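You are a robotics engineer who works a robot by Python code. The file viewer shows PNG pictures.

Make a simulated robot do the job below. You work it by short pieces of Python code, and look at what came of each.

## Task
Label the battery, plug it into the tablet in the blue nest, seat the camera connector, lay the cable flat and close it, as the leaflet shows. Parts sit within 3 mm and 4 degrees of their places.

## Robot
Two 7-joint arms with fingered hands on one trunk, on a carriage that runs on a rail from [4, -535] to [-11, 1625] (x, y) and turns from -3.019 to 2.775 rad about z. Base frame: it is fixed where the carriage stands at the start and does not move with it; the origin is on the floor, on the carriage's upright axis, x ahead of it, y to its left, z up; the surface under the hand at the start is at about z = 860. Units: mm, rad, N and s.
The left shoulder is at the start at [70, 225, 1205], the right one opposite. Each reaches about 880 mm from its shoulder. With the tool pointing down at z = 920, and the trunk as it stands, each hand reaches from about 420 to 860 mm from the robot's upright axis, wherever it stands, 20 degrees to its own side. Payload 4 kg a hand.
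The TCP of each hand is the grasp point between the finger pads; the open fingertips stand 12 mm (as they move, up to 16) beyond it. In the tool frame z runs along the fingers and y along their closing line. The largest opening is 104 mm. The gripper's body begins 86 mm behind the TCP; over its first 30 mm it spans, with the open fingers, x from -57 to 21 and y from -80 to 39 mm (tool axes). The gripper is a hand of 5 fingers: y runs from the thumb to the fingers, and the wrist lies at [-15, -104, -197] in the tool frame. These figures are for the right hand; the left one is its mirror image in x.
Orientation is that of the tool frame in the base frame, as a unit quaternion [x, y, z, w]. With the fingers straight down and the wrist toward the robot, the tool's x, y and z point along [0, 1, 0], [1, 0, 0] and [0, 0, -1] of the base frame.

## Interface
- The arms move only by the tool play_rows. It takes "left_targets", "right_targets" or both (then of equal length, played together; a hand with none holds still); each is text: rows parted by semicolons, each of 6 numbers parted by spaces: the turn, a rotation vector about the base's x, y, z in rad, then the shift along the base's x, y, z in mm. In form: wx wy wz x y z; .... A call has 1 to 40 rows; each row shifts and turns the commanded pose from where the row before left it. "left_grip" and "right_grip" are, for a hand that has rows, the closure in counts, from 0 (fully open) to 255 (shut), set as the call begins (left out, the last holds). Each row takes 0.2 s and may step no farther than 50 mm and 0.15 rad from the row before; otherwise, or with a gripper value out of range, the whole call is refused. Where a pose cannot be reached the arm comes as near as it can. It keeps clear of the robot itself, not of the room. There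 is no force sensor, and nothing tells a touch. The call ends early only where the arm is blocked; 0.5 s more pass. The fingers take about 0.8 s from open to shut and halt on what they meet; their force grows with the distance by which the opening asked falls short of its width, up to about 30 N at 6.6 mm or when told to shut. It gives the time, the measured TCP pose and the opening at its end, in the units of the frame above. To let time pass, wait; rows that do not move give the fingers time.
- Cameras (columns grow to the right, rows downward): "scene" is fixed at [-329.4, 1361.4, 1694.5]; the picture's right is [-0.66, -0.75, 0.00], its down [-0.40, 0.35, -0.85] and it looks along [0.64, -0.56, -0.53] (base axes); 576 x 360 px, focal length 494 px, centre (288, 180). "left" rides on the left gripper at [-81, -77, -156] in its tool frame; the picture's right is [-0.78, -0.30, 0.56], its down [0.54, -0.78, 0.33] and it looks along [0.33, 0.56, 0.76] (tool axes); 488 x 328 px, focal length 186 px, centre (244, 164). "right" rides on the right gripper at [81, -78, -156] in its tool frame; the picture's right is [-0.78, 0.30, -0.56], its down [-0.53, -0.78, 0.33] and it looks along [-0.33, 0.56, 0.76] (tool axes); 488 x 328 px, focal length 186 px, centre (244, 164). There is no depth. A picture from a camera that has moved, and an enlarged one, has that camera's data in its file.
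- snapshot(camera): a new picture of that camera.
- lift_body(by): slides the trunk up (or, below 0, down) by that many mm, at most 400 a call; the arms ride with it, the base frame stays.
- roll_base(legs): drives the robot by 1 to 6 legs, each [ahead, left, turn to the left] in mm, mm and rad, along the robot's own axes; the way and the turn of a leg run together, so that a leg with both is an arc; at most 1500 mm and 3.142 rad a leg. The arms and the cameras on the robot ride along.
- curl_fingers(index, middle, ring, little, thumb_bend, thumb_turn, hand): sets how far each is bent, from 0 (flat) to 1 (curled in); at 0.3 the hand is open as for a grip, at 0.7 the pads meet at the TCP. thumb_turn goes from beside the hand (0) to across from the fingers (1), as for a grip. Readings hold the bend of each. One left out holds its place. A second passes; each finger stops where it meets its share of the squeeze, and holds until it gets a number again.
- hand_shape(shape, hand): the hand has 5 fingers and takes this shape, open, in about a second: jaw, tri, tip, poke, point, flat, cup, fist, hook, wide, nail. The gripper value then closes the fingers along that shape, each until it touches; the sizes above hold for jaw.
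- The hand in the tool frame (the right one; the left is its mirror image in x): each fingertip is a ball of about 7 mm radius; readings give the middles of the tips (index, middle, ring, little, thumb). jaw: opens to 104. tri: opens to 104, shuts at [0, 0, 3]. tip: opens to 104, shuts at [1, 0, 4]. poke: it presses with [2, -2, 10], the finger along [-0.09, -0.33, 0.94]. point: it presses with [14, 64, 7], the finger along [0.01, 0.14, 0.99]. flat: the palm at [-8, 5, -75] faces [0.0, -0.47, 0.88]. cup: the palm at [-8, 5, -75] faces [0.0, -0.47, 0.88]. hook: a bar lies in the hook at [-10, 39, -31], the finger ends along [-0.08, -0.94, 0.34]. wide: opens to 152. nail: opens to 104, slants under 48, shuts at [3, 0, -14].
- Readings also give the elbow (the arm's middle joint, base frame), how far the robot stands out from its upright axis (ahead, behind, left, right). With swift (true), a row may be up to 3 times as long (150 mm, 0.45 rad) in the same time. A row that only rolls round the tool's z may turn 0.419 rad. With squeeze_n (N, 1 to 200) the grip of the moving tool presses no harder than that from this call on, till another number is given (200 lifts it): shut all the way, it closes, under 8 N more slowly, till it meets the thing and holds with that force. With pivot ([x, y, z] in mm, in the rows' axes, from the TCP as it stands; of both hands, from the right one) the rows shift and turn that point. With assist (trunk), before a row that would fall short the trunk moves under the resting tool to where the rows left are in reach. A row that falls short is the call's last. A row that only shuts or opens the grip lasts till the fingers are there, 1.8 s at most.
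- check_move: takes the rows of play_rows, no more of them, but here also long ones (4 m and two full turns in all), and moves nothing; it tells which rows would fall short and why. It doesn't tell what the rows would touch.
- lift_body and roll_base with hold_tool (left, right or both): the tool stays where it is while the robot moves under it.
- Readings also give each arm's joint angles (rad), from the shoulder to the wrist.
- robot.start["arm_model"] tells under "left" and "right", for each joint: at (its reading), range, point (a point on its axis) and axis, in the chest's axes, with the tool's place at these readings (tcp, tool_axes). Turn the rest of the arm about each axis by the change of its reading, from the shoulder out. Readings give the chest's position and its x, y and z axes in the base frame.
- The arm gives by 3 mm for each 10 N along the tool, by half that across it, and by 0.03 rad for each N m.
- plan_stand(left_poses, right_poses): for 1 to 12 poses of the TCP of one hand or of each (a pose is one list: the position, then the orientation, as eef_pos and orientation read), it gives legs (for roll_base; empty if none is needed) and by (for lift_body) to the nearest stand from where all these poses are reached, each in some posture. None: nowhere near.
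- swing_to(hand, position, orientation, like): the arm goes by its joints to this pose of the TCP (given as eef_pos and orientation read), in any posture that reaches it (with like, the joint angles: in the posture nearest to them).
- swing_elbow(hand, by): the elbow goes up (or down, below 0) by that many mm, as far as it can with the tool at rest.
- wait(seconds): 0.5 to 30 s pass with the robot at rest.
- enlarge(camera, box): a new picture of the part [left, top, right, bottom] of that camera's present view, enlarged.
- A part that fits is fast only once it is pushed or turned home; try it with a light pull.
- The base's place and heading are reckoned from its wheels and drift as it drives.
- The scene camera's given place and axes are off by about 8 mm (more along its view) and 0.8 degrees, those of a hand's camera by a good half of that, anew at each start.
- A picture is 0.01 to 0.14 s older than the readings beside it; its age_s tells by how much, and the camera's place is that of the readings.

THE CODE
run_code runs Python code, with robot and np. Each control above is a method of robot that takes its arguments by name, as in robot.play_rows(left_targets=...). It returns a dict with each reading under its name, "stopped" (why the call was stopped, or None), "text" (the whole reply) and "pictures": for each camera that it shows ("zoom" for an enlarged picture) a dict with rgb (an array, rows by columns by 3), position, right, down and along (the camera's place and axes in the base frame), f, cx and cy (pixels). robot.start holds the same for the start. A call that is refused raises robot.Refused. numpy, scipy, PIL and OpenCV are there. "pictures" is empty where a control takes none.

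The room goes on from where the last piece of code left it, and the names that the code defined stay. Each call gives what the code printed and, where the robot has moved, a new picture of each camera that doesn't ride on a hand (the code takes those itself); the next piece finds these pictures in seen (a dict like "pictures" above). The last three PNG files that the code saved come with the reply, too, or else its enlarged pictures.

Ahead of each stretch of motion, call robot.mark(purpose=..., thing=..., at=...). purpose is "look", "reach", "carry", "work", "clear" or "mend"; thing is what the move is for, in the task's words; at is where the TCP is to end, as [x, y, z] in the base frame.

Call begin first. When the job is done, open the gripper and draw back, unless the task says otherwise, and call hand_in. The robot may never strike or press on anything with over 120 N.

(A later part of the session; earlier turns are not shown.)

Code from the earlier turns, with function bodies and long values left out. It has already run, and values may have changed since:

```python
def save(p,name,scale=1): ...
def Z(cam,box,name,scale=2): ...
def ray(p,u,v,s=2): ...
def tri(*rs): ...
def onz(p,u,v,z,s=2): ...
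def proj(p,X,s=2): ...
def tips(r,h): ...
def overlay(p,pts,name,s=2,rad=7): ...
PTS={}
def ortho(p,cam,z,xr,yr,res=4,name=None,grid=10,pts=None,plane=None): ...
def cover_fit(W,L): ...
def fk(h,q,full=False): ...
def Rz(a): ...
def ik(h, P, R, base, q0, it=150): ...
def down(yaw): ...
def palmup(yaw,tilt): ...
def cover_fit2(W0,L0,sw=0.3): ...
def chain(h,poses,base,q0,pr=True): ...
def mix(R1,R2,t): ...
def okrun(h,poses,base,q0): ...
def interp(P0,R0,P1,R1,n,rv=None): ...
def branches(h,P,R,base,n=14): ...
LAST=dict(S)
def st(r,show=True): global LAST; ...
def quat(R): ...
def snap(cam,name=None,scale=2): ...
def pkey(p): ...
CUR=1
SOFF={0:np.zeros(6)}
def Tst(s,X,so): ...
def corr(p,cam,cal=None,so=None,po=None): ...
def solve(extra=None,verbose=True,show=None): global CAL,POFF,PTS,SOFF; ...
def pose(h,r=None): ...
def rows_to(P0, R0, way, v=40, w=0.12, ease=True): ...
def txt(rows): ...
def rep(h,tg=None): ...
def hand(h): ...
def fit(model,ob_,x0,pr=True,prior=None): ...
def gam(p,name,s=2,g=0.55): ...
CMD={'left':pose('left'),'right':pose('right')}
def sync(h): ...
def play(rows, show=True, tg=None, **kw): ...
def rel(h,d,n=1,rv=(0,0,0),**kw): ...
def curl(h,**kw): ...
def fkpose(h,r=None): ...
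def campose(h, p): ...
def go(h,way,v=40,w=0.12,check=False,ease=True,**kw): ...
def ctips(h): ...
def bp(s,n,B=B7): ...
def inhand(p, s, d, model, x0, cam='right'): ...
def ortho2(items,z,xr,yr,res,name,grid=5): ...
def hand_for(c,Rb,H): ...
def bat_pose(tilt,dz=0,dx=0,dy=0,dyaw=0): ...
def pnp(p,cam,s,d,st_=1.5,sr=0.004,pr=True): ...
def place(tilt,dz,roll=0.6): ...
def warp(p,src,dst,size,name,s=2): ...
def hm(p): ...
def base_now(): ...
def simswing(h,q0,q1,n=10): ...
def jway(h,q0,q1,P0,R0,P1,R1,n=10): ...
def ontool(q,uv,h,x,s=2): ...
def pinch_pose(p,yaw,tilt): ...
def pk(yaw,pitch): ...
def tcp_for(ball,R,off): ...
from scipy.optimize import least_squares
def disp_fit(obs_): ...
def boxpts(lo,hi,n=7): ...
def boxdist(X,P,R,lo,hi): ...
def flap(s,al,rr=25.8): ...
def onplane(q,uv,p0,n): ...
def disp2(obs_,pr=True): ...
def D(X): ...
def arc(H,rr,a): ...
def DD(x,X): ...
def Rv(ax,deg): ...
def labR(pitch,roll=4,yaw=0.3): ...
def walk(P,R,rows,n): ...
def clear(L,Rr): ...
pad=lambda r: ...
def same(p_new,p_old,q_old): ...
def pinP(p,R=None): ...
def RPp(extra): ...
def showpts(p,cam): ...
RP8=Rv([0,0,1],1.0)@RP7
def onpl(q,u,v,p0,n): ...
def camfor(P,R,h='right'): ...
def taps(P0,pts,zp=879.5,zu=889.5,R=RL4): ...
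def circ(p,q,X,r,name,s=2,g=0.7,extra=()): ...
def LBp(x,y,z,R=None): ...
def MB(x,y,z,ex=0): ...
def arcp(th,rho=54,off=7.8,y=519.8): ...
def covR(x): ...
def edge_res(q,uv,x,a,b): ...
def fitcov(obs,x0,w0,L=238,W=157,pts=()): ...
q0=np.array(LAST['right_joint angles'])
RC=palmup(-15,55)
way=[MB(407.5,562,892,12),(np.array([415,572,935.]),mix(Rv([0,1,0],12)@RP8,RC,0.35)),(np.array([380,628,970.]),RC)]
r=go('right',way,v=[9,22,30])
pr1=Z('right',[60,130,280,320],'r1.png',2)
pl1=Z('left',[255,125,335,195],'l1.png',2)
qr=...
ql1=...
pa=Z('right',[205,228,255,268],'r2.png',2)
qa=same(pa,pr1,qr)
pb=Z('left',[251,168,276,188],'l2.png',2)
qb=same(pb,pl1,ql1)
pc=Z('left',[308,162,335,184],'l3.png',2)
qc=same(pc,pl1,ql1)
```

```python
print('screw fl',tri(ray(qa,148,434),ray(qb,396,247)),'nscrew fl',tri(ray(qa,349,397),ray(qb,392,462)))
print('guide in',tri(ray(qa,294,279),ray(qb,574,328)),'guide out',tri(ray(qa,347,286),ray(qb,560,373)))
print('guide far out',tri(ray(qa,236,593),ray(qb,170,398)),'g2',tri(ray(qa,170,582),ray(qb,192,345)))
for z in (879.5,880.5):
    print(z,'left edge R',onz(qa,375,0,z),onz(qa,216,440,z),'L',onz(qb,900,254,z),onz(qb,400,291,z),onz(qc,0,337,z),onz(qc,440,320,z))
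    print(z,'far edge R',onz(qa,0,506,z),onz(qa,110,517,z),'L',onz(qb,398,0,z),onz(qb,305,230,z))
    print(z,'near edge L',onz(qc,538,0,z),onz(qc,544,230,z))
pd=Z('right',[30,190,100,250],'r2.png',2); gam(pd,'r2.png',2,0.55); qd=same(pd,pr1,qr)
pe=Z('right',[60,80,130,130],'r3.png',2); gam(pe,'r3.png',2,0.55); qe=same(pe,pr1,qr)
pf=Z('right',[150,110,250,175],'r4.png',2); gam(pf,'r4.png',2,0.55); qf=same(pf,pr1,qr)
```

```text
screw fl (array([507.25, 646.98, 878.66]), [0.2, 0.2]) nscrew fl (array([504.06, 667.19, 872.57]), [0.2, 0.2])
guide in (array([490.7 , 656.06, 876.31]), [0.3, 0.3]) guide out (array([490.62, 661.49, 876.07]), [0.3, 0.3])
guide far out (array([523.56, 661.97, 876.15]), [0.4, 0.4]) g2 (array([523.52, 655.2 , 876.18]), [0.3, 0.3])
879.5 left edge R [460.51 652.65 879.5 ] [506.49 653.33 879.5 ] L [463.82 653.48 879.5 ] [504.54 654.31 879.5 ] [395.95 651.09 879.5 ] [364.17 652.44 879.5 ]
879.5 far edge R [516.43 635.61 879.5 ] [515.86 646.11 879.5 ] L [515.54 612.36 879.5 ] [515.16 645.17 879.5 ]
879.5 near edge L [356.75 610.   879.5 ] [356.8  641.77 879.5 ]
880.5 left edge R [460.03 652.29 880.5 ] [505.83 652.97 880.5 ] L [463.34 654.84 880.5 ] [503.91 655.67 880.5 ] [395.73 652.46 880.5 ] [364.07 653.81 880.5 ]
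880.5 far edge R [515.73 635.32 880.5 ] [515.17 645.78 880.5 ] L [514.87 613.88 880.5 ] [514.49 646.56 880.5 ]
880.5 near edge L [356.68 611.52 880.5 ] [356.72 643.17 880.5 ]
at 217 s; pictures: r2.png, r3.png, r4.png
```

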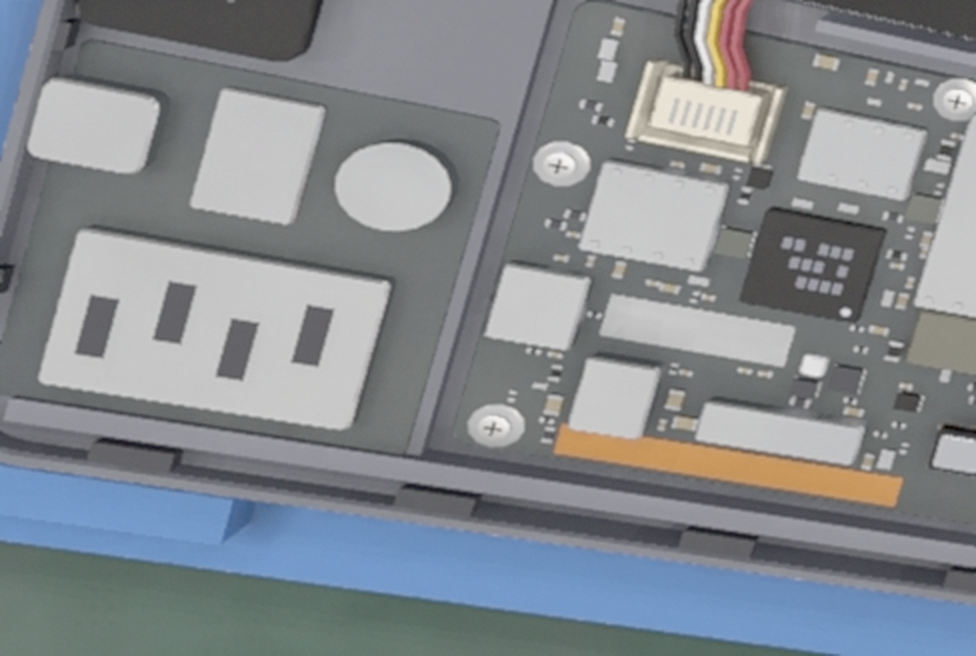

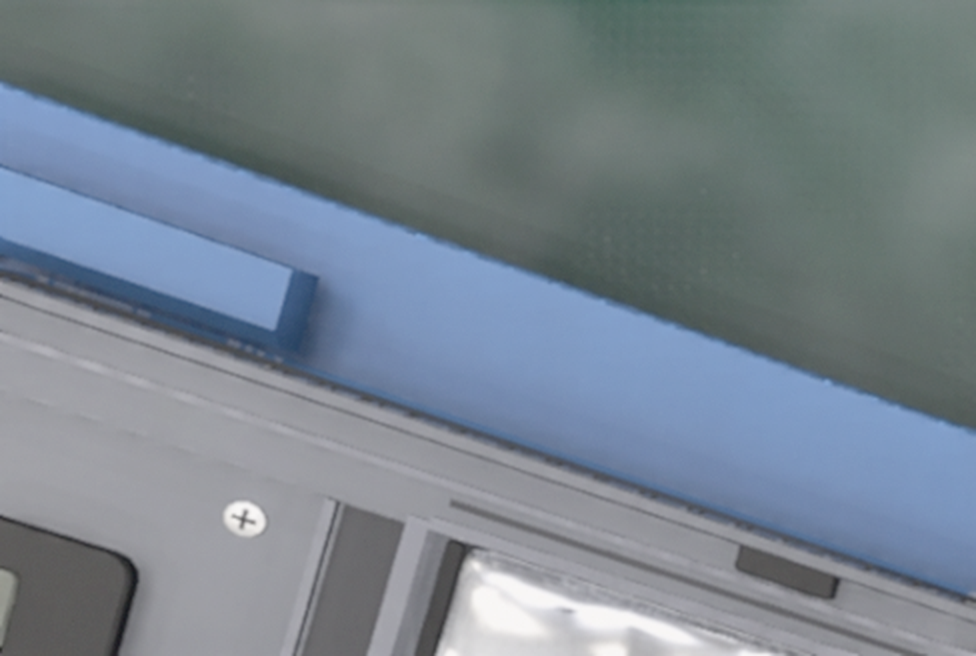

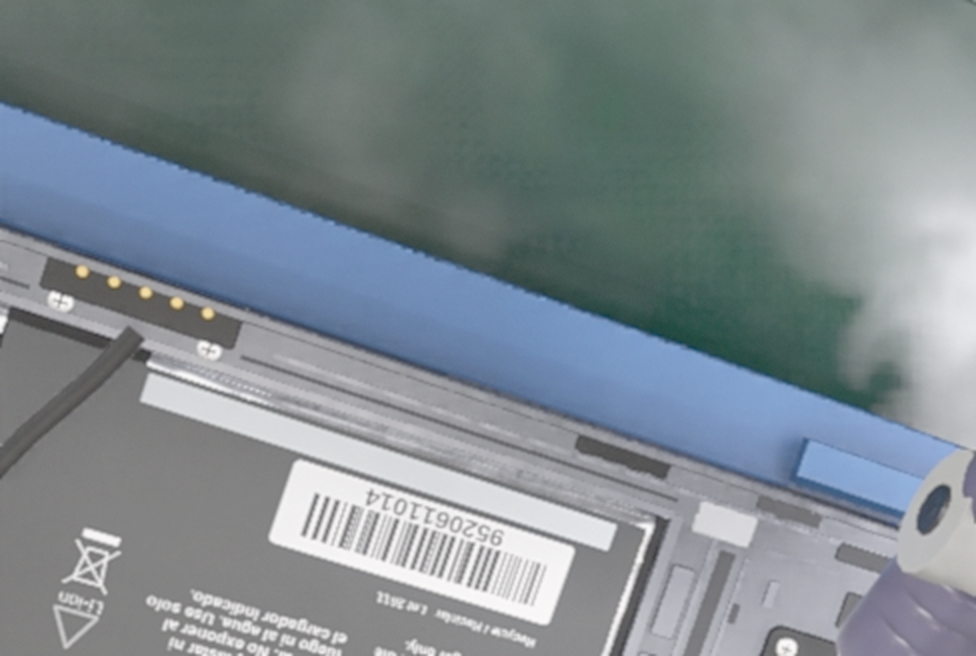

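```python
z=879.3
print('far',onz(qd,0,452,z),onz(qd,976,606,z),'right',onz(qd,62,0,z),onz(qd,0,190,z))
print('near',onz(qe,0,281,z),onz(qe,976,604,z),onz(qf,0,232,z),onz(qf,900,524,z))
PTS['g fl in']=np.array([490.7,656.1,876.2]); PTS['g fl out']=np.array([490.6,661.5,876.2]); PTS['g fl cor']=np.array([523.5,662,876.2])
PTS['g nl a']=onz(qc,199,438,876.2); PTS['g nl b']=onz(qc,676,409,876.2); PTS['g nl c']=onz(qf,805,439,876.2); PTS['g nl d']=onz(qf,797,475,876.2)
PTS['g nr a']=onz(qe,290,266,876.2); PTS['g nr b']=onz(qe,275,331,876.2); PTS['g fr a']=onz(qd,223,543,876.2)
print({k:v.round(1) for k,v in PTS.items() if k.startswith('g ')}, onz(qc,657,152,876.2))
print(LAST['text'][:1500])
```

```text
far [516.25 420.09 879.3 ] [516.98 512.48 879.3 ] right [465.57 415.   879.3 ] [487.27 414.31 879.3 ]
near [358.6  420.73 879.3 ] [357.55 495.45 879.3 ] [358.14 516.25 879.3 ] [355.64 644.5  879.3 ]
{'g fl in': array([490.7, 656.1, 876.2]), 'g fl out': array([490.6, 661.5, 876.2]), 'g fl cor': array([523.5, 662. , 876.2]), 'g nl a': array([381.4, 661. , 876.2]), 'g nl b': array([348.5, 660.7, 876.2]), 'g nl c': array([348.5, 626.8, 876.2]), 'g nl d': array([354. , 627.6, 876.2]), 'g nr a': array([349.5, 437.7, 876.2]), 'g nr b': array([355.2, 437.9, 876.2]), 'g fr a': array([525.1, 439.2, 876.2])} [348.8  627.77 876.2 ]
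time_s: 217.4
left_eef_pos: [420.3, 888.5, 1028.9]
left_orientation: [0.929, 0.196, -0.14, 0.28]
left_finger_gap: 0.4
left_shape: poke
left_bend: [0.71, 0.93, 0.95, 0.96, 1.0, 1.0]
left_fingertips: [[-2.1, -0.1, 2.4], [8.9, -3.6, -47.0], [24.4, -6.3, -55.3], [37.0, -9.4, -61.4], [-5.4, -2.4, -40.8]]
left_joint angles: [1.827, 1.513, -2.051, 1.447, -0.304, 1.414, 1.803]
left_elbow: [104.5, 1044.4, 1205.0]
right_eef_pos: [379.4, 629.1, 971.6]
right_orientation: [-0.58, 0.756, -0.239, 0.184]
right_finger_gap: 28.6
right_shape: tri
right_bend: [0.59, 0.59, 0.95, 0.96, 0.59, 1.0]
right_fingertips: [[8.7, 20.8, 4.4], [-9.0, 20.8, 4.4], [-25.6, -6.6, -55.7], [-36.1, -7.5, -61.9], [0.5, -22.4, 3.4]]
right_joint angles: [1.574, -0.171, -1.6, 1.597, 1.6, -1.525, -1.114]
right_elbow: [399.2, 334.3, 1200.4]
right joints allow a turn about the tool's z of: [2.443, -0.524]
trunk travel left (down, up): [-700.0, 240.0]
robot x, y, heading: [-3.2, 479.8, -0.0]
stands out: [501.0, 228.0, 1365.0, 1237.0]
chest position: [-2.6, 479.8, 1203.1]
chest axes: [[1.0, -0.0007, -0.0001], [0.0007, 1.0, 0.0001], [0.0001, -0.0001, 1.0]]
at 217 s; pictures: none, as the robot has not moved
```

```python
robot.mark(purpose='reach',thing='cover',at=[378,850,970])
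r=st(robot.roll_base(legs=[[0,222,0]]))
print(r['robot x, y, heading'],r['chest position'])
d=np.array(r['robot x, y, heading'][:2])-np.array([-3.2,479.8]); print(d)
for h in ('left','right'):
    CMD[h]=(CMD[h][0]+np.r_[d,0],CMD[h][1]); rep(h,CMD[h])
pr1=Z('right',[20,100,300,310],'r1.png',2)
pl1=Z('left',[250,100,340,220],'l1.png',2)
showpts(pr1,'right'); showpts(pl1,'left')
```

```text
t 219.8 stopped None
left [417.5, 1108.6, 1029.9] [0.928, 0.198, -0.143, 0.28] gap 0.4 q [1.826, 1.511, -2.051, 1.445, -0.302, 1.415, 1.806]
right [377.0, 848.2, 971.6] [-0.581, 0.757, -0.238, 0.183] gap 28.6 q [1.573, -0.171, -1.6, 1.595, 1.602, -1.527, -1.115]
[-7.8, 701.2, -0.003] [-5.1, 700.1, 1201.8]
[ -4.6 221.4]
t 219.8 stopped None left [ 417.5 1108.6 1029.9] gap 0.4 q [1.826, 1.511, -2.051, 1.445, -0.302, 1.415, 1.806] chest z 1201.8
   err [ 2.1 -2.8 -0.1] [-0.05  0.11  0.09]
t 219.8 stopped None right [377.  848.2 971.6] gap 28.6 q [1.573, -0.171, -1.6, 1.595, 1.602, -1.527, -1.115] chest z 1201.8
   err [ 1.6 -1.2  1.6] [0.05 0.06 0.02]
right {'nscrew fl': [169, 388], 'nscrew nl': [262, 62], 'screw fl': [91, 392], 'screw nl': [192, 34], 'spk C': [101, 205], 'spk D': [140, 57]}
left {'bs fl': [395, 180], 'bs fr': [426, 101], 'bs m': [427, 140], 'bs nl': [473, 153], 'bs nr': [486, 105], 'nscrew fl': [380, 228], 'nscrew fr': [437, 78], 'nscrew nl': [612, 196], 'nscrew nr': [613, 43], 'screw fl': [379, 207], 'screw nl': [616, 172], 'screw nr': [620, 44], 'screw nr2': [609, 55], 'spk A': [559, 59], 'spk B': [521, 67], 'spk C': [496, 180], 'spk D': [591, 166]}
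at 220 s; pictures: scene, r1.png, l1.png
```

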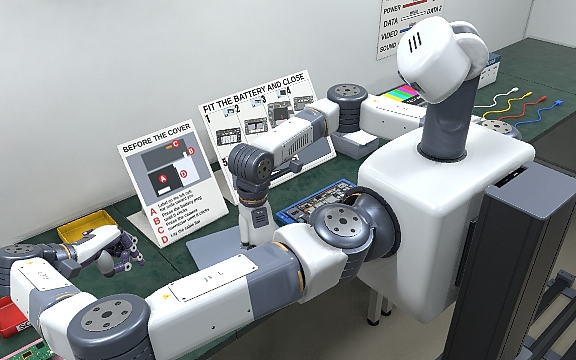

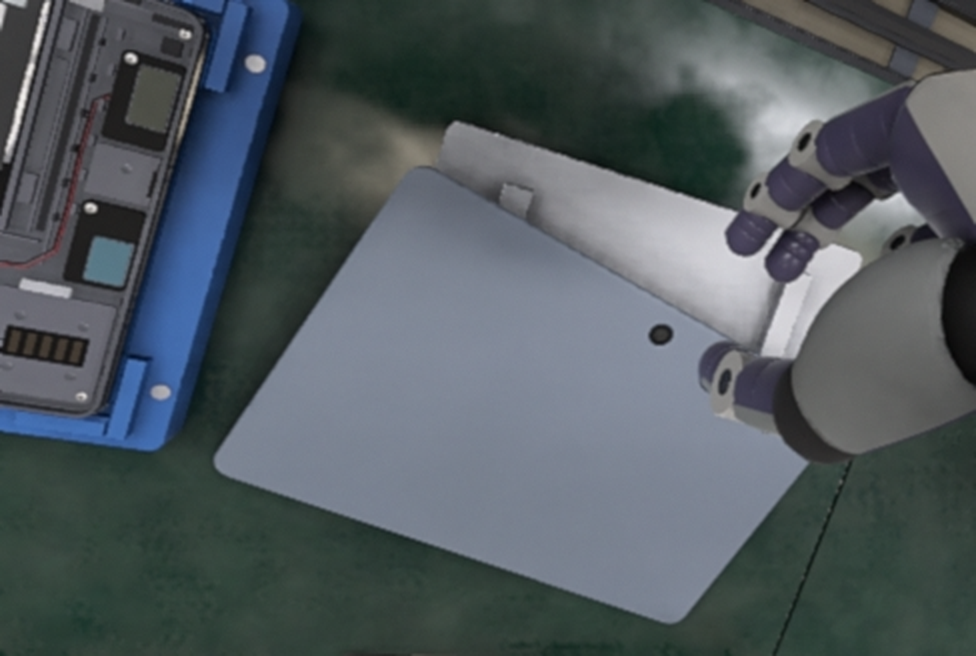

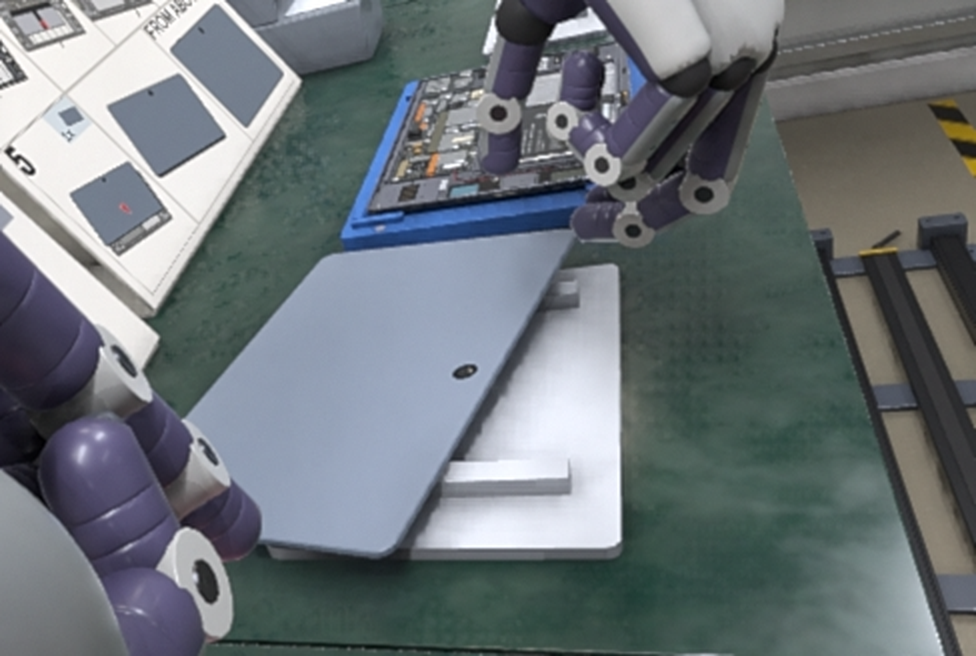

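```python
pa=Z('right',[5,95,110,250],'r2.png',2)
pb=Z('left',[262,105,302,150],'l2.png',2)
pc=Z('left',[255,140,325,205],'l3.png',2)
showpts(pa,'right'); showpts(pb,'left')
```

```text
right {'nscrew fl': [245, 546], 'nscrew nl': [371, 105], 'screw fl': [140, 552], 'screw nl': [277, 67], 'spk C': [153, 299], 'spk D': [206, 99]}
left {'bs fl': [429, 406], 'bs fr': [512, 195], 'bs m': [515, 302], 'bs nl': [637, 336], 'bs nr': [671, 208], 'nscrew fl': [390, 536], 'nscrew fr': [542, 135], 'screw fl': [386, 479], 'spk A': [866, 85], 'spk B': [764, 105], 'spk C': [697, 408], 'spk D': [953, 369]}
at 220 s; pictures: r2.png, l2.png, l3.png
```

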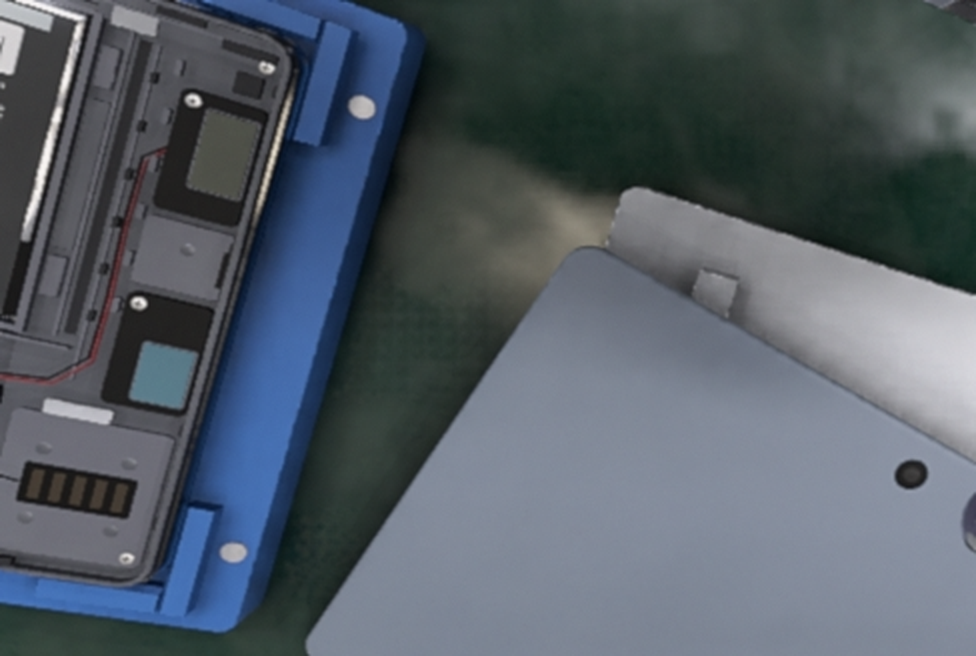

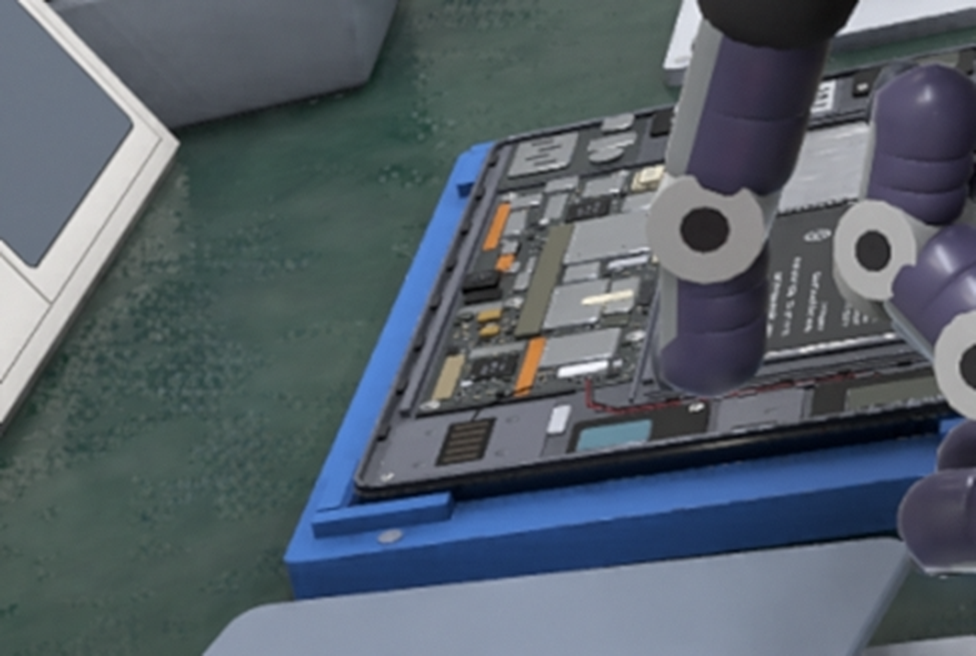

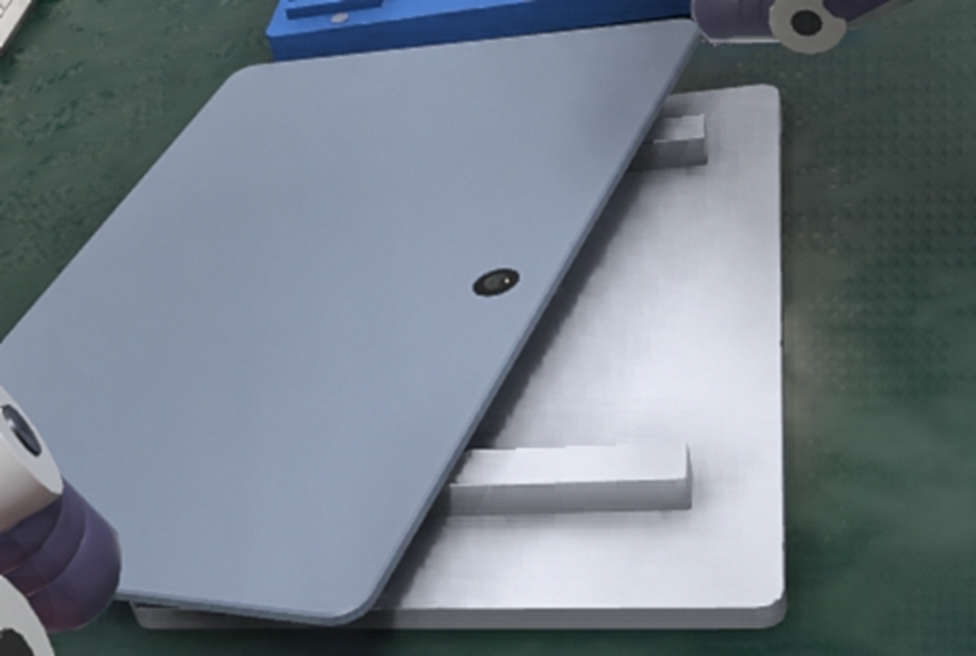

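```python
print(CUR, SOFF)
qa=pnp(pa,'right',2,{'nscrew fl':(233,552),'nscrew nl':(362,107),'screw fl':(127,558),'screw nl':(266,67),'spk C':(139,302),'spk D':(193,100),'g fl out':(222,511),'g nl a':(320,146),'g nl b':(352,29)},st_=4)
qb=pnp(pb,'left',2,{'nscrew fl':(389,536),'screw fl':(386,476),'bs fl':(429,404),'spk C':(696,407),'spk A':(864,87),'g fl cor':(313,522),'g fl out':(451,501)},st_=4)
qr=same(pr1,pa,qa); qc=same(pc,pb,qb); ql1=same(pl1,pb,qb)
print('lens',tri(ray(qa,911,474),ray(qc,496,282)),tri(ray(qr,660,334),ray(qc,496,282)))
print('bar',tri(ray(qa,739,275),ray(qc,704,133)),tri(ray(qa,704,267),ray(qc,703,115)),'plate',tri(ray(qa,626,184),ray(qc,779,84)))
print('mid tip',tri(ray(qr,787,263),ray(ql1,590,222)),tips(LAST,'right')[1])
obs=[(qr,'near',(445,175)),(qr,'near',(600,266)),(qr,'near',(727,340)),(qa,'near',(620,256)),(qa,'near',(970,459)),(qa,'right',(560,266)),(qa,'right',(315,630)),(qr,'right',(400,182)),(qr,'right',(222,447)),(qr,'far',(235,477)),(qr,'far',(450,549)),(qr,'far',(660,620)),(qr,'left',(692,610)),(qr,'left',(806,466)),
     (qc,'right',(262,64)),(qc,'right',(670,20)),(qc,'far',(220,87)),(qc,'far',(5,338)),(qc,'near',(686,48)),(qc,'near',(377,583)),(qc,'left',(130,594)),(qc,'left',(310,614))]
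def fitcov2(obs,x0,w0,pts=()):
    def f(x):
        L,W=x[6:8]
        E={'near':((-W/2,-L/2,0),(-W/2,L/2,0)),'far':((W/2,-L/2,0),(W/2,L/2,0)),'left':((-W/2,L/2,0),(W/2,L/2,0)),'right':((-W/2,-L/2,0),(W/2,-L/2,0))}
        r=[edge_res(q,uv,x,*E[e]) for q,e,uv in obs]
        for q,uv in pts:
            o,d=ray(q,*uv); X=x[:3]+covR(x)@np.r_[x[8:10],0]; r+=list(np.cross(X-o,d/np.linalg.norm(d)))
        return np.r_[r,(x-x0)*w0]
    so=least_squares(f,x0); return so.x,so.fun
x,res=fitcov2(obs,np.array([487,827,877,-15,6,-2,238,157,-64,5.]),np.full(10,0.01),[(qr,(660,334)),(qc,(496,282))]); print(x,res[:-10].round(1)); XC=x.copy()
R=covR(x); L,W=x[6:8]
for n,l in dict(nl=(-W/2,L/2,0),nr=(-W/2,-L/2,0),fl=(W/2,L/2,0),fr=(W/2,-L/2,0),nm=(-W/2,0,0)).items(): print(n,x[:3]+R@np.array(l))
```

```text
1 {0: array([-0.  , -0.  ,  0.  ,  1.  , -1.36,  0.09])}
pnp [-0.77  0.92 -1.94] [0.06 0.03 0.03] [ 1. -0. -1. -1.  0. -0. -1.  1.  1.  0.  1. -0. -8.  1. -0. -0.  1. -0.]
pnp [-0.13  3.65  0.55] [-0.06  0.06 -0.03] [ 2. -2.  1.  1.  0.  1.  0. -0.  0. -1. -2. -1. -5.  1.]
lens (array([427.94, 847.  , 881.78]), [0.2, 0.2]) (array([427.97, 846.71, 881.57]), [0.2, 0.2])
bar (array([381.66, 773.07, 874.86]), [0.5, 0.5]) (array([382.5 , 762.48, 874.39]), [0.4, 0.4]) plate (array([365.34, 732.75, 864.99]), [0.8, 0.8])
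mid tip (array([364.94, 860.39, 956.43]), [0.0, 0.0]) [365.29 860.66 956.09]
[489.69 825.25 874.35 -15.01   6.31  -1.91 240.96 160.18 -65.51   4.73] [ 0.2 -0.6 -1.1  0.9  0.4 -0.   0.2 -0.2  0.1  0.3  0.2 -0.2  0.5 -0.7  0.2 -0.3 -0.1 -0.2 -0.2  0.5  0.4 -0.2  0.1 -0.2 -0.  -0.1  0.1 -0.1]
nl [443.57 962.28 879.16]
nr [382.04 729.45 887.14]
fl [597.34 921.04 861.56]
fr [535.81 688.21 869.54]
nm [412.8  845.87 883.15]
at 220 s; pictures: none, as the robot has not moved
```

```python
ft=np.array(LAST['right_fingertips']); FT=(ft[0]+ft[1])/2; print(FT)
hd=np.array([np.cos(np.radians(-15)),np.sin(np.radians(-15)),0]); lf=np.array([-hd[1],hd[0],0])
E0=np.array([412.8,845.9,0])+lf*(-6)      # near edge point, tablet frame
OFF=np.array([0.4,0.2,0.3])               # reading minus tablet frame
def FB(depth,z,tilt=54,lat=0):
    R=palmup(-15,tilt); p=E0+hd*depth+lf*lat+np.array([0,0,z])+OFF
    return (p-R@FT,R)
way=[FB(-18,900),FB(-11,875.5)]
go('right',way,v=20,check=True)
robot.mark(purpose='reach',thing='cover',at=[float(v) for v in way[-1][0]])
r=go('right',way,v=[22,9])
print(tips(r,'right'))
pr1=Z('right',[170,125,310,245],'r1.png',2)
pc=Z('left',[282,150,322,185],'l3.png',2); gam(pc,'l3.png',2,0.8)
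pl1=Z('left',[255,105,335,205],'l1.png',2)
```

```text
[-0.15 20.8   4.4 ]
6 every row is in reach
right fingertips at the last pose, as now bent (base frame): [[400.0, 834.0, 878.0], [405.0, 852.0, 878.0], [397.0, 870.0, 942.0], [397.0, 882.0, 948.0], [436.0, 834.0, 904.0]]
t 221.6 stopped None right [416.3 838.5 893. ] gap 28.6 q [1.372, -0.14, -1.644, 1.487, 1.395, -1.508, -1.241] chest z 1203.8
   err [ 1.56 -0.82  1.41] [-0.11  0.02 -0.16]
[[400.27 833.8  877.23]
 [404.9  850.88 877.19]
 [396.57 870.47 941.89]
 [396.51 881.38 947.41]
 [435.59 832.77 903.42]]
at 222 s; pictures: scene, r1.png, l3.png, l1.png
```

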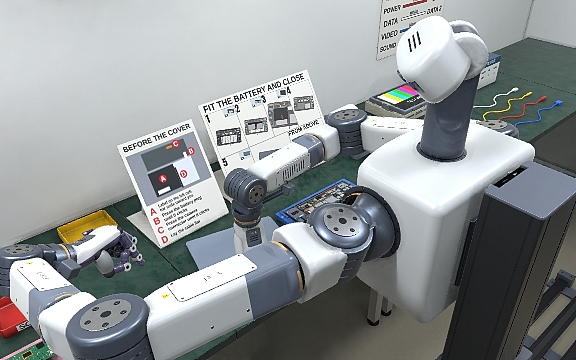

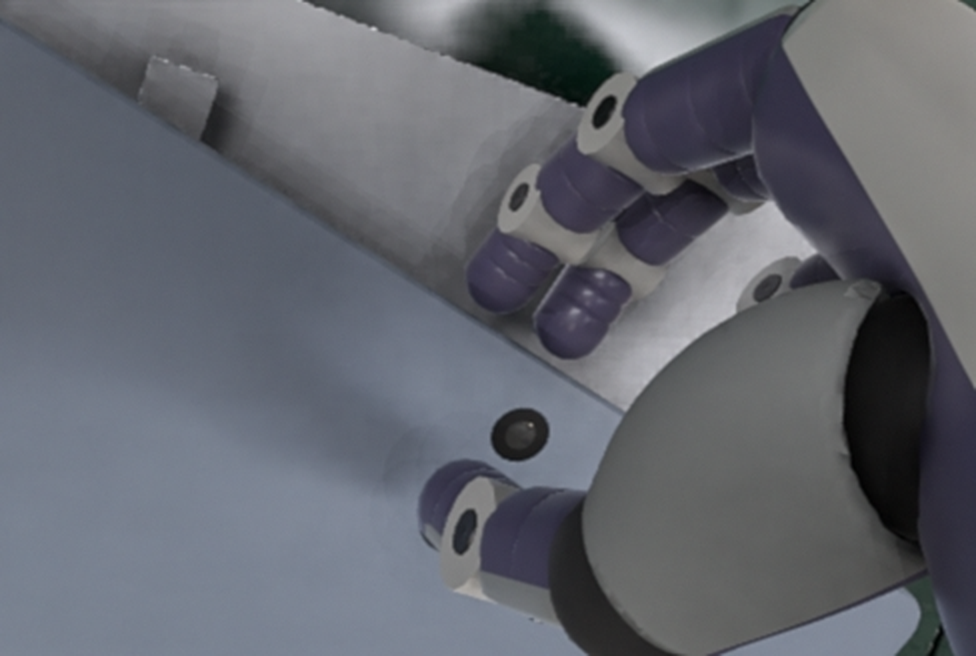

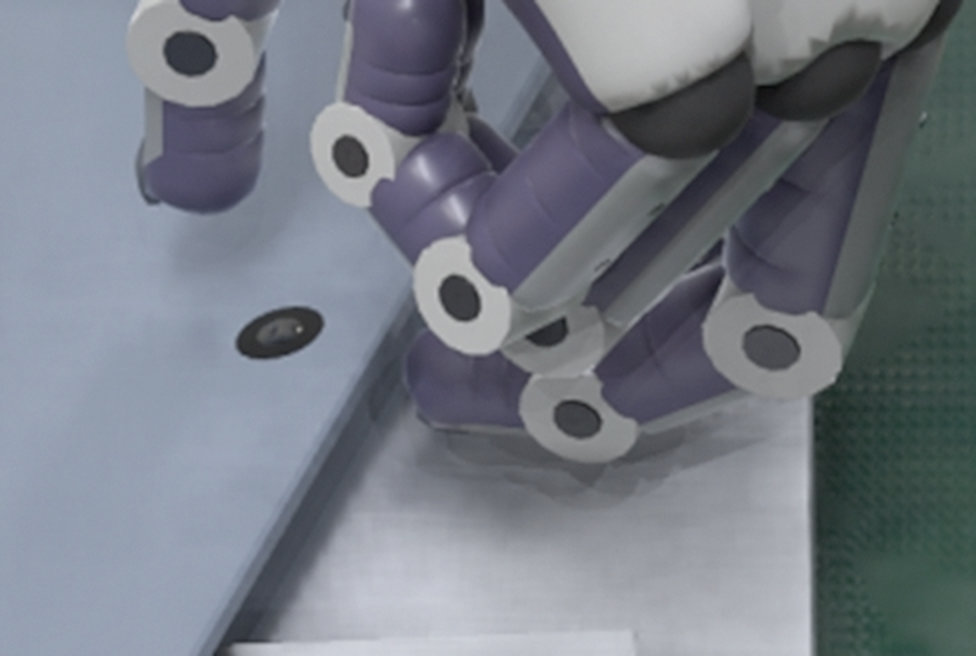

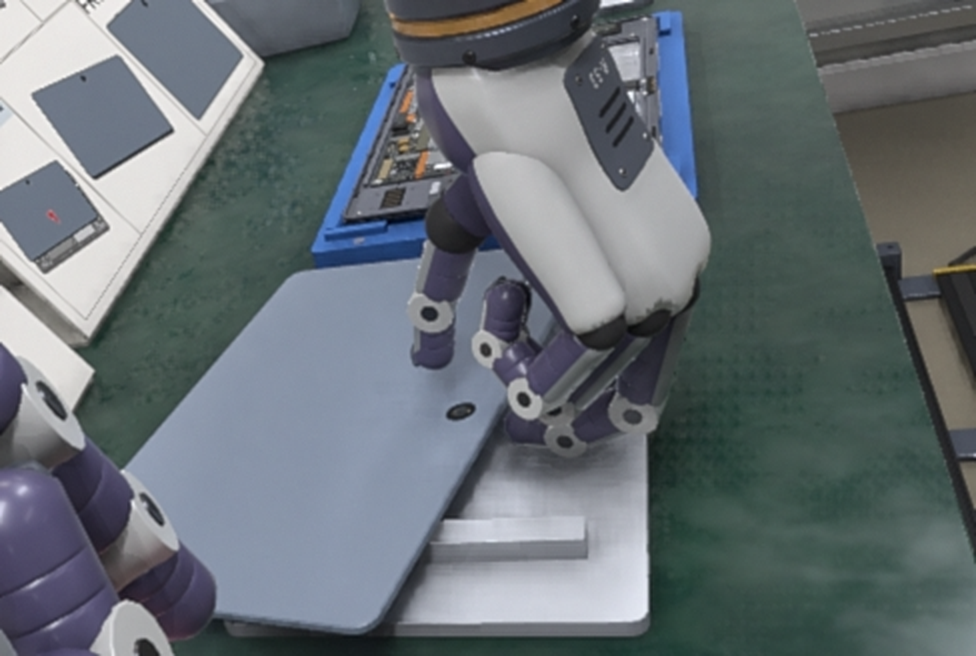

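```python
PTS['lens0']=np.array([427.95,846.9,881.8]); PTS['bar a']=np.array([381.9,773.1,874.6]); PTS['bar b']=np.array([382.4,762.3,874.6])
qc=same(pc,pb,qb)
print('lens px',proj(qc,PTS['lens0'],2))
qr=pnp(pr1,'right',2,{'lens0':(520,434),'bar a':(217,76),'bar b':(150,56)},st_=2)
print('lens',tri(ray(qr,520,434),ray(qc,280,332)))
mt=tri(ray(qr,572,323),ray(qc,452,378)); print('middle',mt)
print('thumb',tri(ray(qr,462,505),ray(qc,205,160)))
# DIP disc on middle finger's left side
pdip=onpl(qc,577,419,mt[0]+lf*8.0,lf); print('DIP',pdip,(pdip-mt[0])@hd, 'PIP',onpl(qc,771,347,mt[0]+lf*9.0,lf))
print('nail bottom',onpl(qc,450,432,mt[0]+lf*3,lf))
# cover edge: vertical plane through near edge
e1=onz(qr,480,322,883.2); e2=onz(qr,622,412,883.2); print(e1,e2)
n=np.cross(e2-e1,[0,0,1.]); n/=np.linalg.norm(n)
for uv in [(388,300),(400,305),(300,470),(312,475),(325,480)]: print(uv,onpl(qc,*uv,e1,n))
pe=Z('left',[288,160,303,175],'l4.png',2); gam(pe,'l4.png',2,0.7); qe=same(pe,pb,qb)
```

```text
lens px [273.21 339.63]
pnp [-0.85  1.35 -1.45] [ 0.06  0.05 -0.48] [-1.  1. -0. -1.  3.  0.]
lens (array([427.16, 846.58, 882.85]), [0.2, 0.2])
middle (array([405.07, 851.19, 876.75]), [0.1, 0.1])
thumb (array([435.38, 832.89, 902.36]), [0.2, 0.2])
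DIP [388.71 863.85 878.19] -19.077390036588945 PIP [364.34 871.42 892.56]
nail bottom [406.21 853.99 870.14]
[408.54 830.98 883.2 ] [417.77 865.08 883.2 ]
(388, 300) [412.46 845.44 885.87]
(400, 305) [411.65 842.46 882.94]
(300, 470) [420.95 876.83 882.15]
(312, 475) [420.23 874.19 879.32]
(325, 480) [419.44 871.27 876.25]
at 222 s; pictures: l4.png
```

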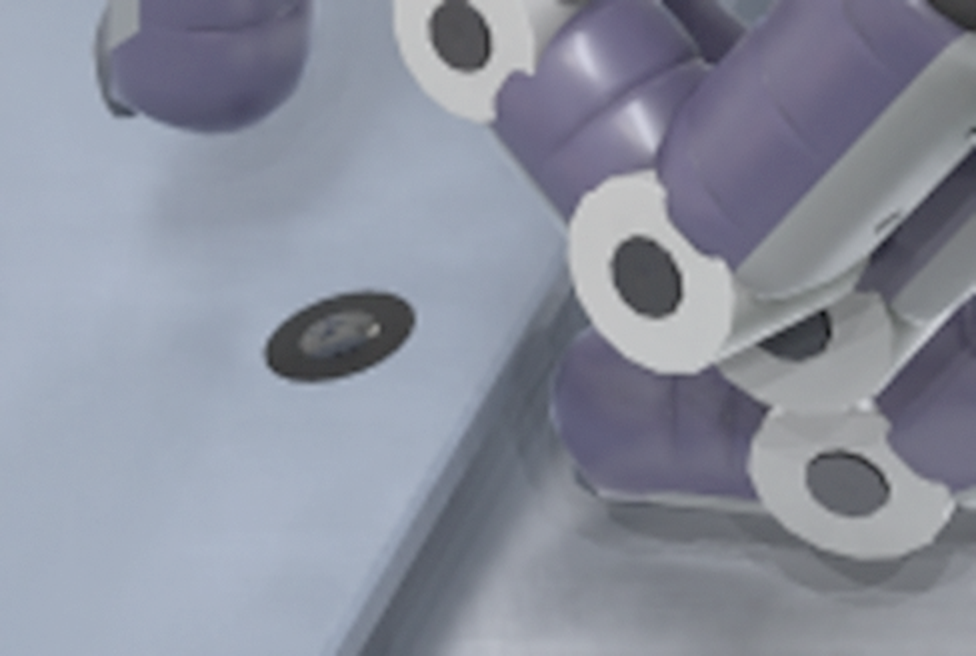

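```python
way=[FB(-10,871.6),FB(-6,871.3),FB(9,871.3)]
robot.mark(purpose='reach',thing='cover',at=[float(v) for v in way[-1][0]])
r=go('right',way,v=[3,3,3.5])
print(tips(r,'right'))
pr1=Z('right',[170,125,310,245],'r1.png',2)
pc=Z('left',[282,150,322,185],'l3.png',2); gam(pc,'l3.png',2,0.8)
pl1=Z('left',[255,105,335,205],'l1.png',2)
```

```text
t 223.5 stopped None right [437.1 832.6 890.2] gap 27.4 q [1.37, -0.124, -1.639, 1.442, 1.396, -1.501, -1.302] chest z 1203.8
   err [ 3.04 -1.54  2.81] [-0.05  0.12 -0.06]
[[421.05 827.89 874.45]
 [425.39 844.84 873.53]
 [417.39 864.48 939.16]
 [417.31 875.38 944.69]
 [456.42 826.9  900.58]]
at 224 s; pictures: scene, r1.png, l3.png, l1.png
```

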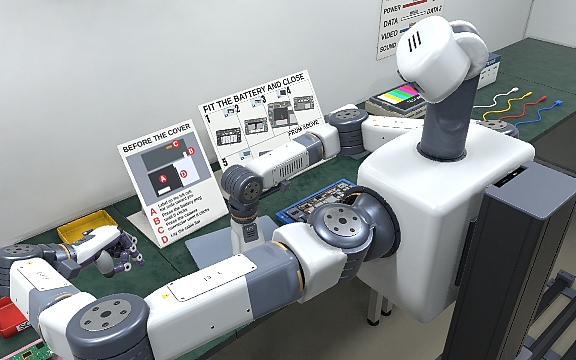

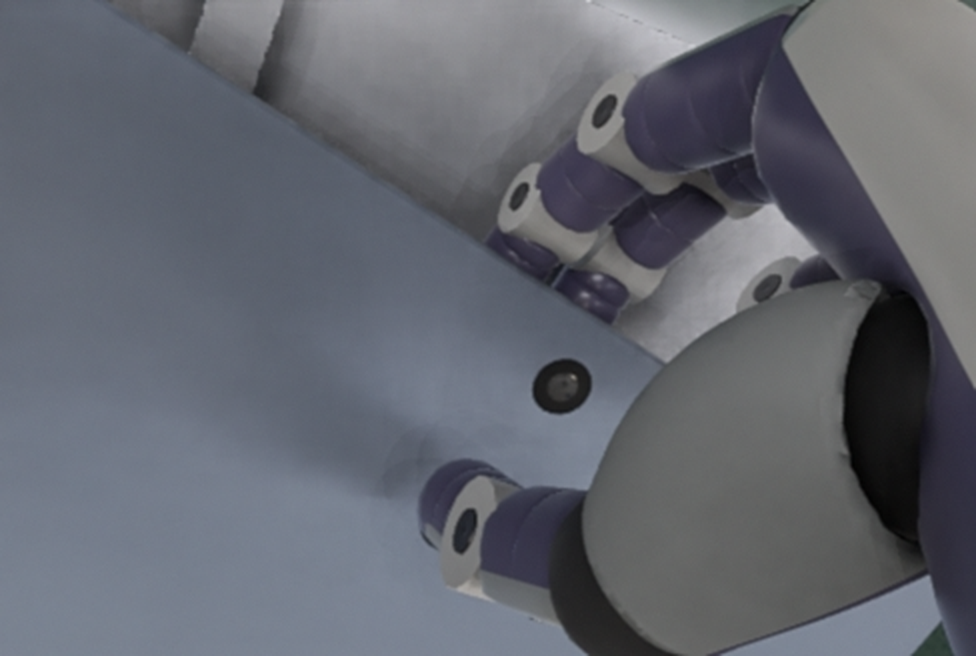

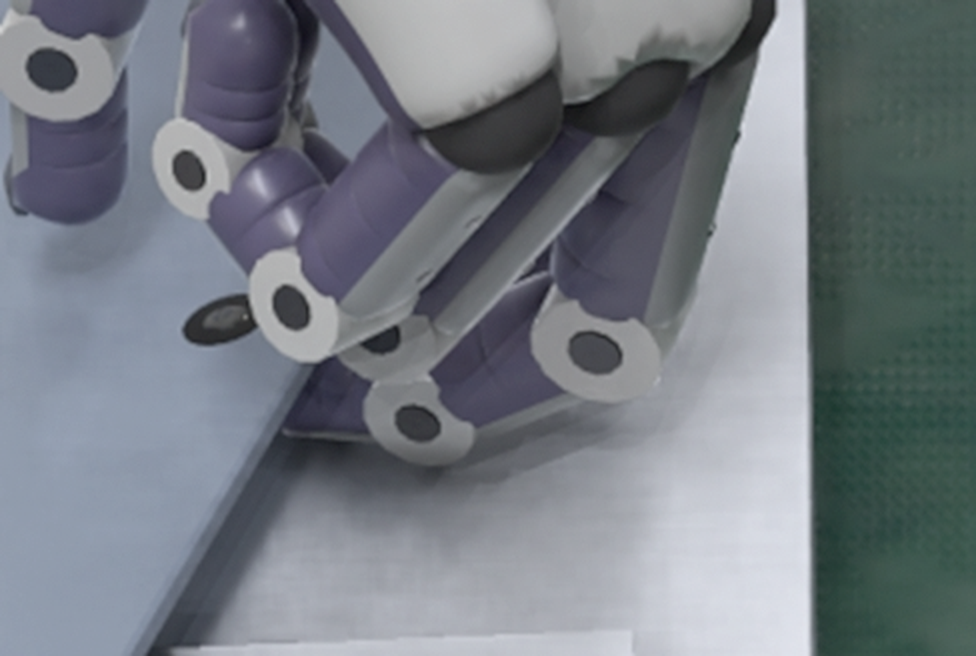

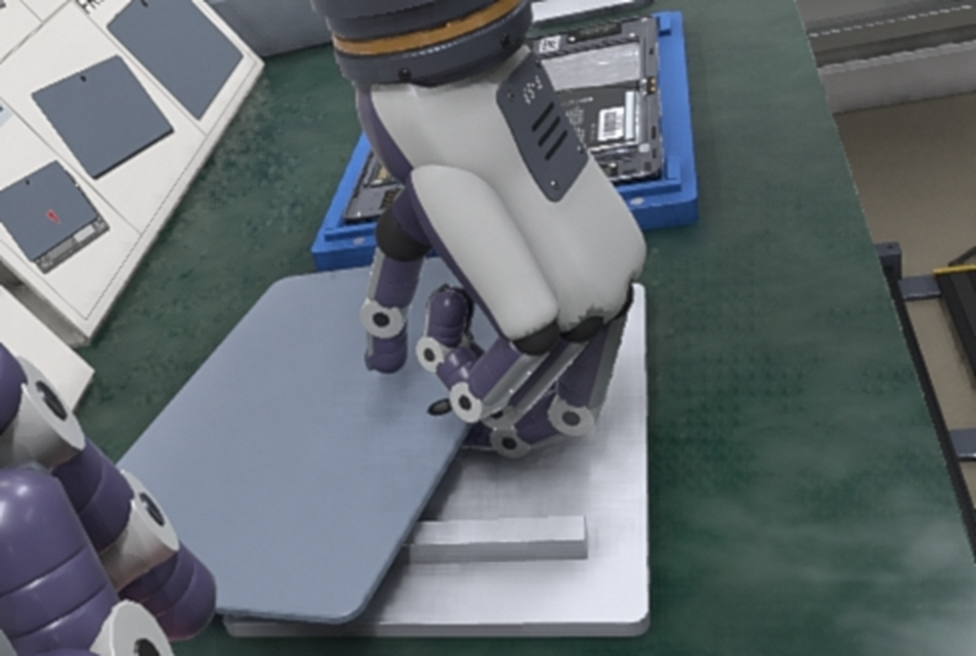

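```python
ql1=pnp(pl1,'left',2,{'bar a':(0,0)},st_=1) if False else same(pl1,pb,qb)
PTS['bar L']=onz(qc,633,631,874.6)
qc=same(pc,pb,qb); qr=corr(pr1,'right')
q0=dict(qr); q0['position']=np.array(qr['position'])+np.array([-0.85,1.35,-1.45]); qr=q0
ln=tri(ray(qr,562,386),ray(qc,225,320)); print('lens',ln)
mt=tri(ray(qr,572,323),ray(qc,293,380)); print('middle',mt, tips(LAST,'right')[1])
zE=ln[0][2]+1.6
e1=onz(qr,110,0,zE+2.5); e2=onz(qr,665,363,zE); print(e1,e2, np.degrees(np.arctan2(-(e2-e1)[0],(e2-e1)[1])))
u=(e2-e1); u[2]=0; u/=np.linalg.norm(u); nrm=np.array([u[1],-u[0],0]); 
print('depth mid',(mt[0]-e2)@nrm,'lens',(ln[0]-e2)@nrm,'index',(mt[0]+tips(LAST,'right')[0]-tips(LAST,'right')[1]-e2)@nrm)
```

```text
lens (array([434.19, 844.64, 883.96]), [0.2, 0.2])
middle (array([425.26, 846.26, 874.35]), [1.5, 1.5]) [425.39 844.84 873.53]
[395.1  749.09 888.06] [423.58 862.2  885.56] -14.134618563867338
depth mid 5.5219423804964345 lens 14.580340149716411 index 5.455587725551073
at 224 s; pictures: none, as the robot has not moved
```

```python
robot.mark(purpose='reach',thing='cover',at=[float(v) for v in CMD['right'][0]])
r=play({'right':[np.zeros(6)]},right_grip=255,squeeze_n=25)
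print(r['right_fingertips'],r['right_bend']); print(tips(r,'right'))
pr1=Z('right',[170,125,310,245],'r1.png',2)
pc=Z('left',[275,150,315,185],'l3.png',2); gam(pc,'l3.png',2,0.8)
pl1=Z('left',[255,105,335,205],'l1.png',2)
```

```text
t 225.5 stopped None right [436.9 833.8 890.6] gap 2.7 q [1.374, -0.127, -1.644, 1.447, 1.386, -1.499, -1.292] chest z 1203.8
   err [ 2.84 -0.34  3.21] [-0.2  -0.64 -0.16]
[[10.3, 8.9, 4.4], [-8.0, 5.0, 3.0], [-24.5, -7.7, -61.9], [-36.3, -7.6, -67.2], [0.4, -8.5, 1.4]] [0.69, 0.71, 0.99, 1.0, 0.68, 1.0]
[[429.85 825.03 881.76]
 [436.85 842.1  885.2 ]
 [413.6  865.52 944.84]
 [413.55 877.76 949.02]
 [444.18 831.41 894.55]]
at 225 s; pictures: scene, r1.png, l3.png, l1.png
```

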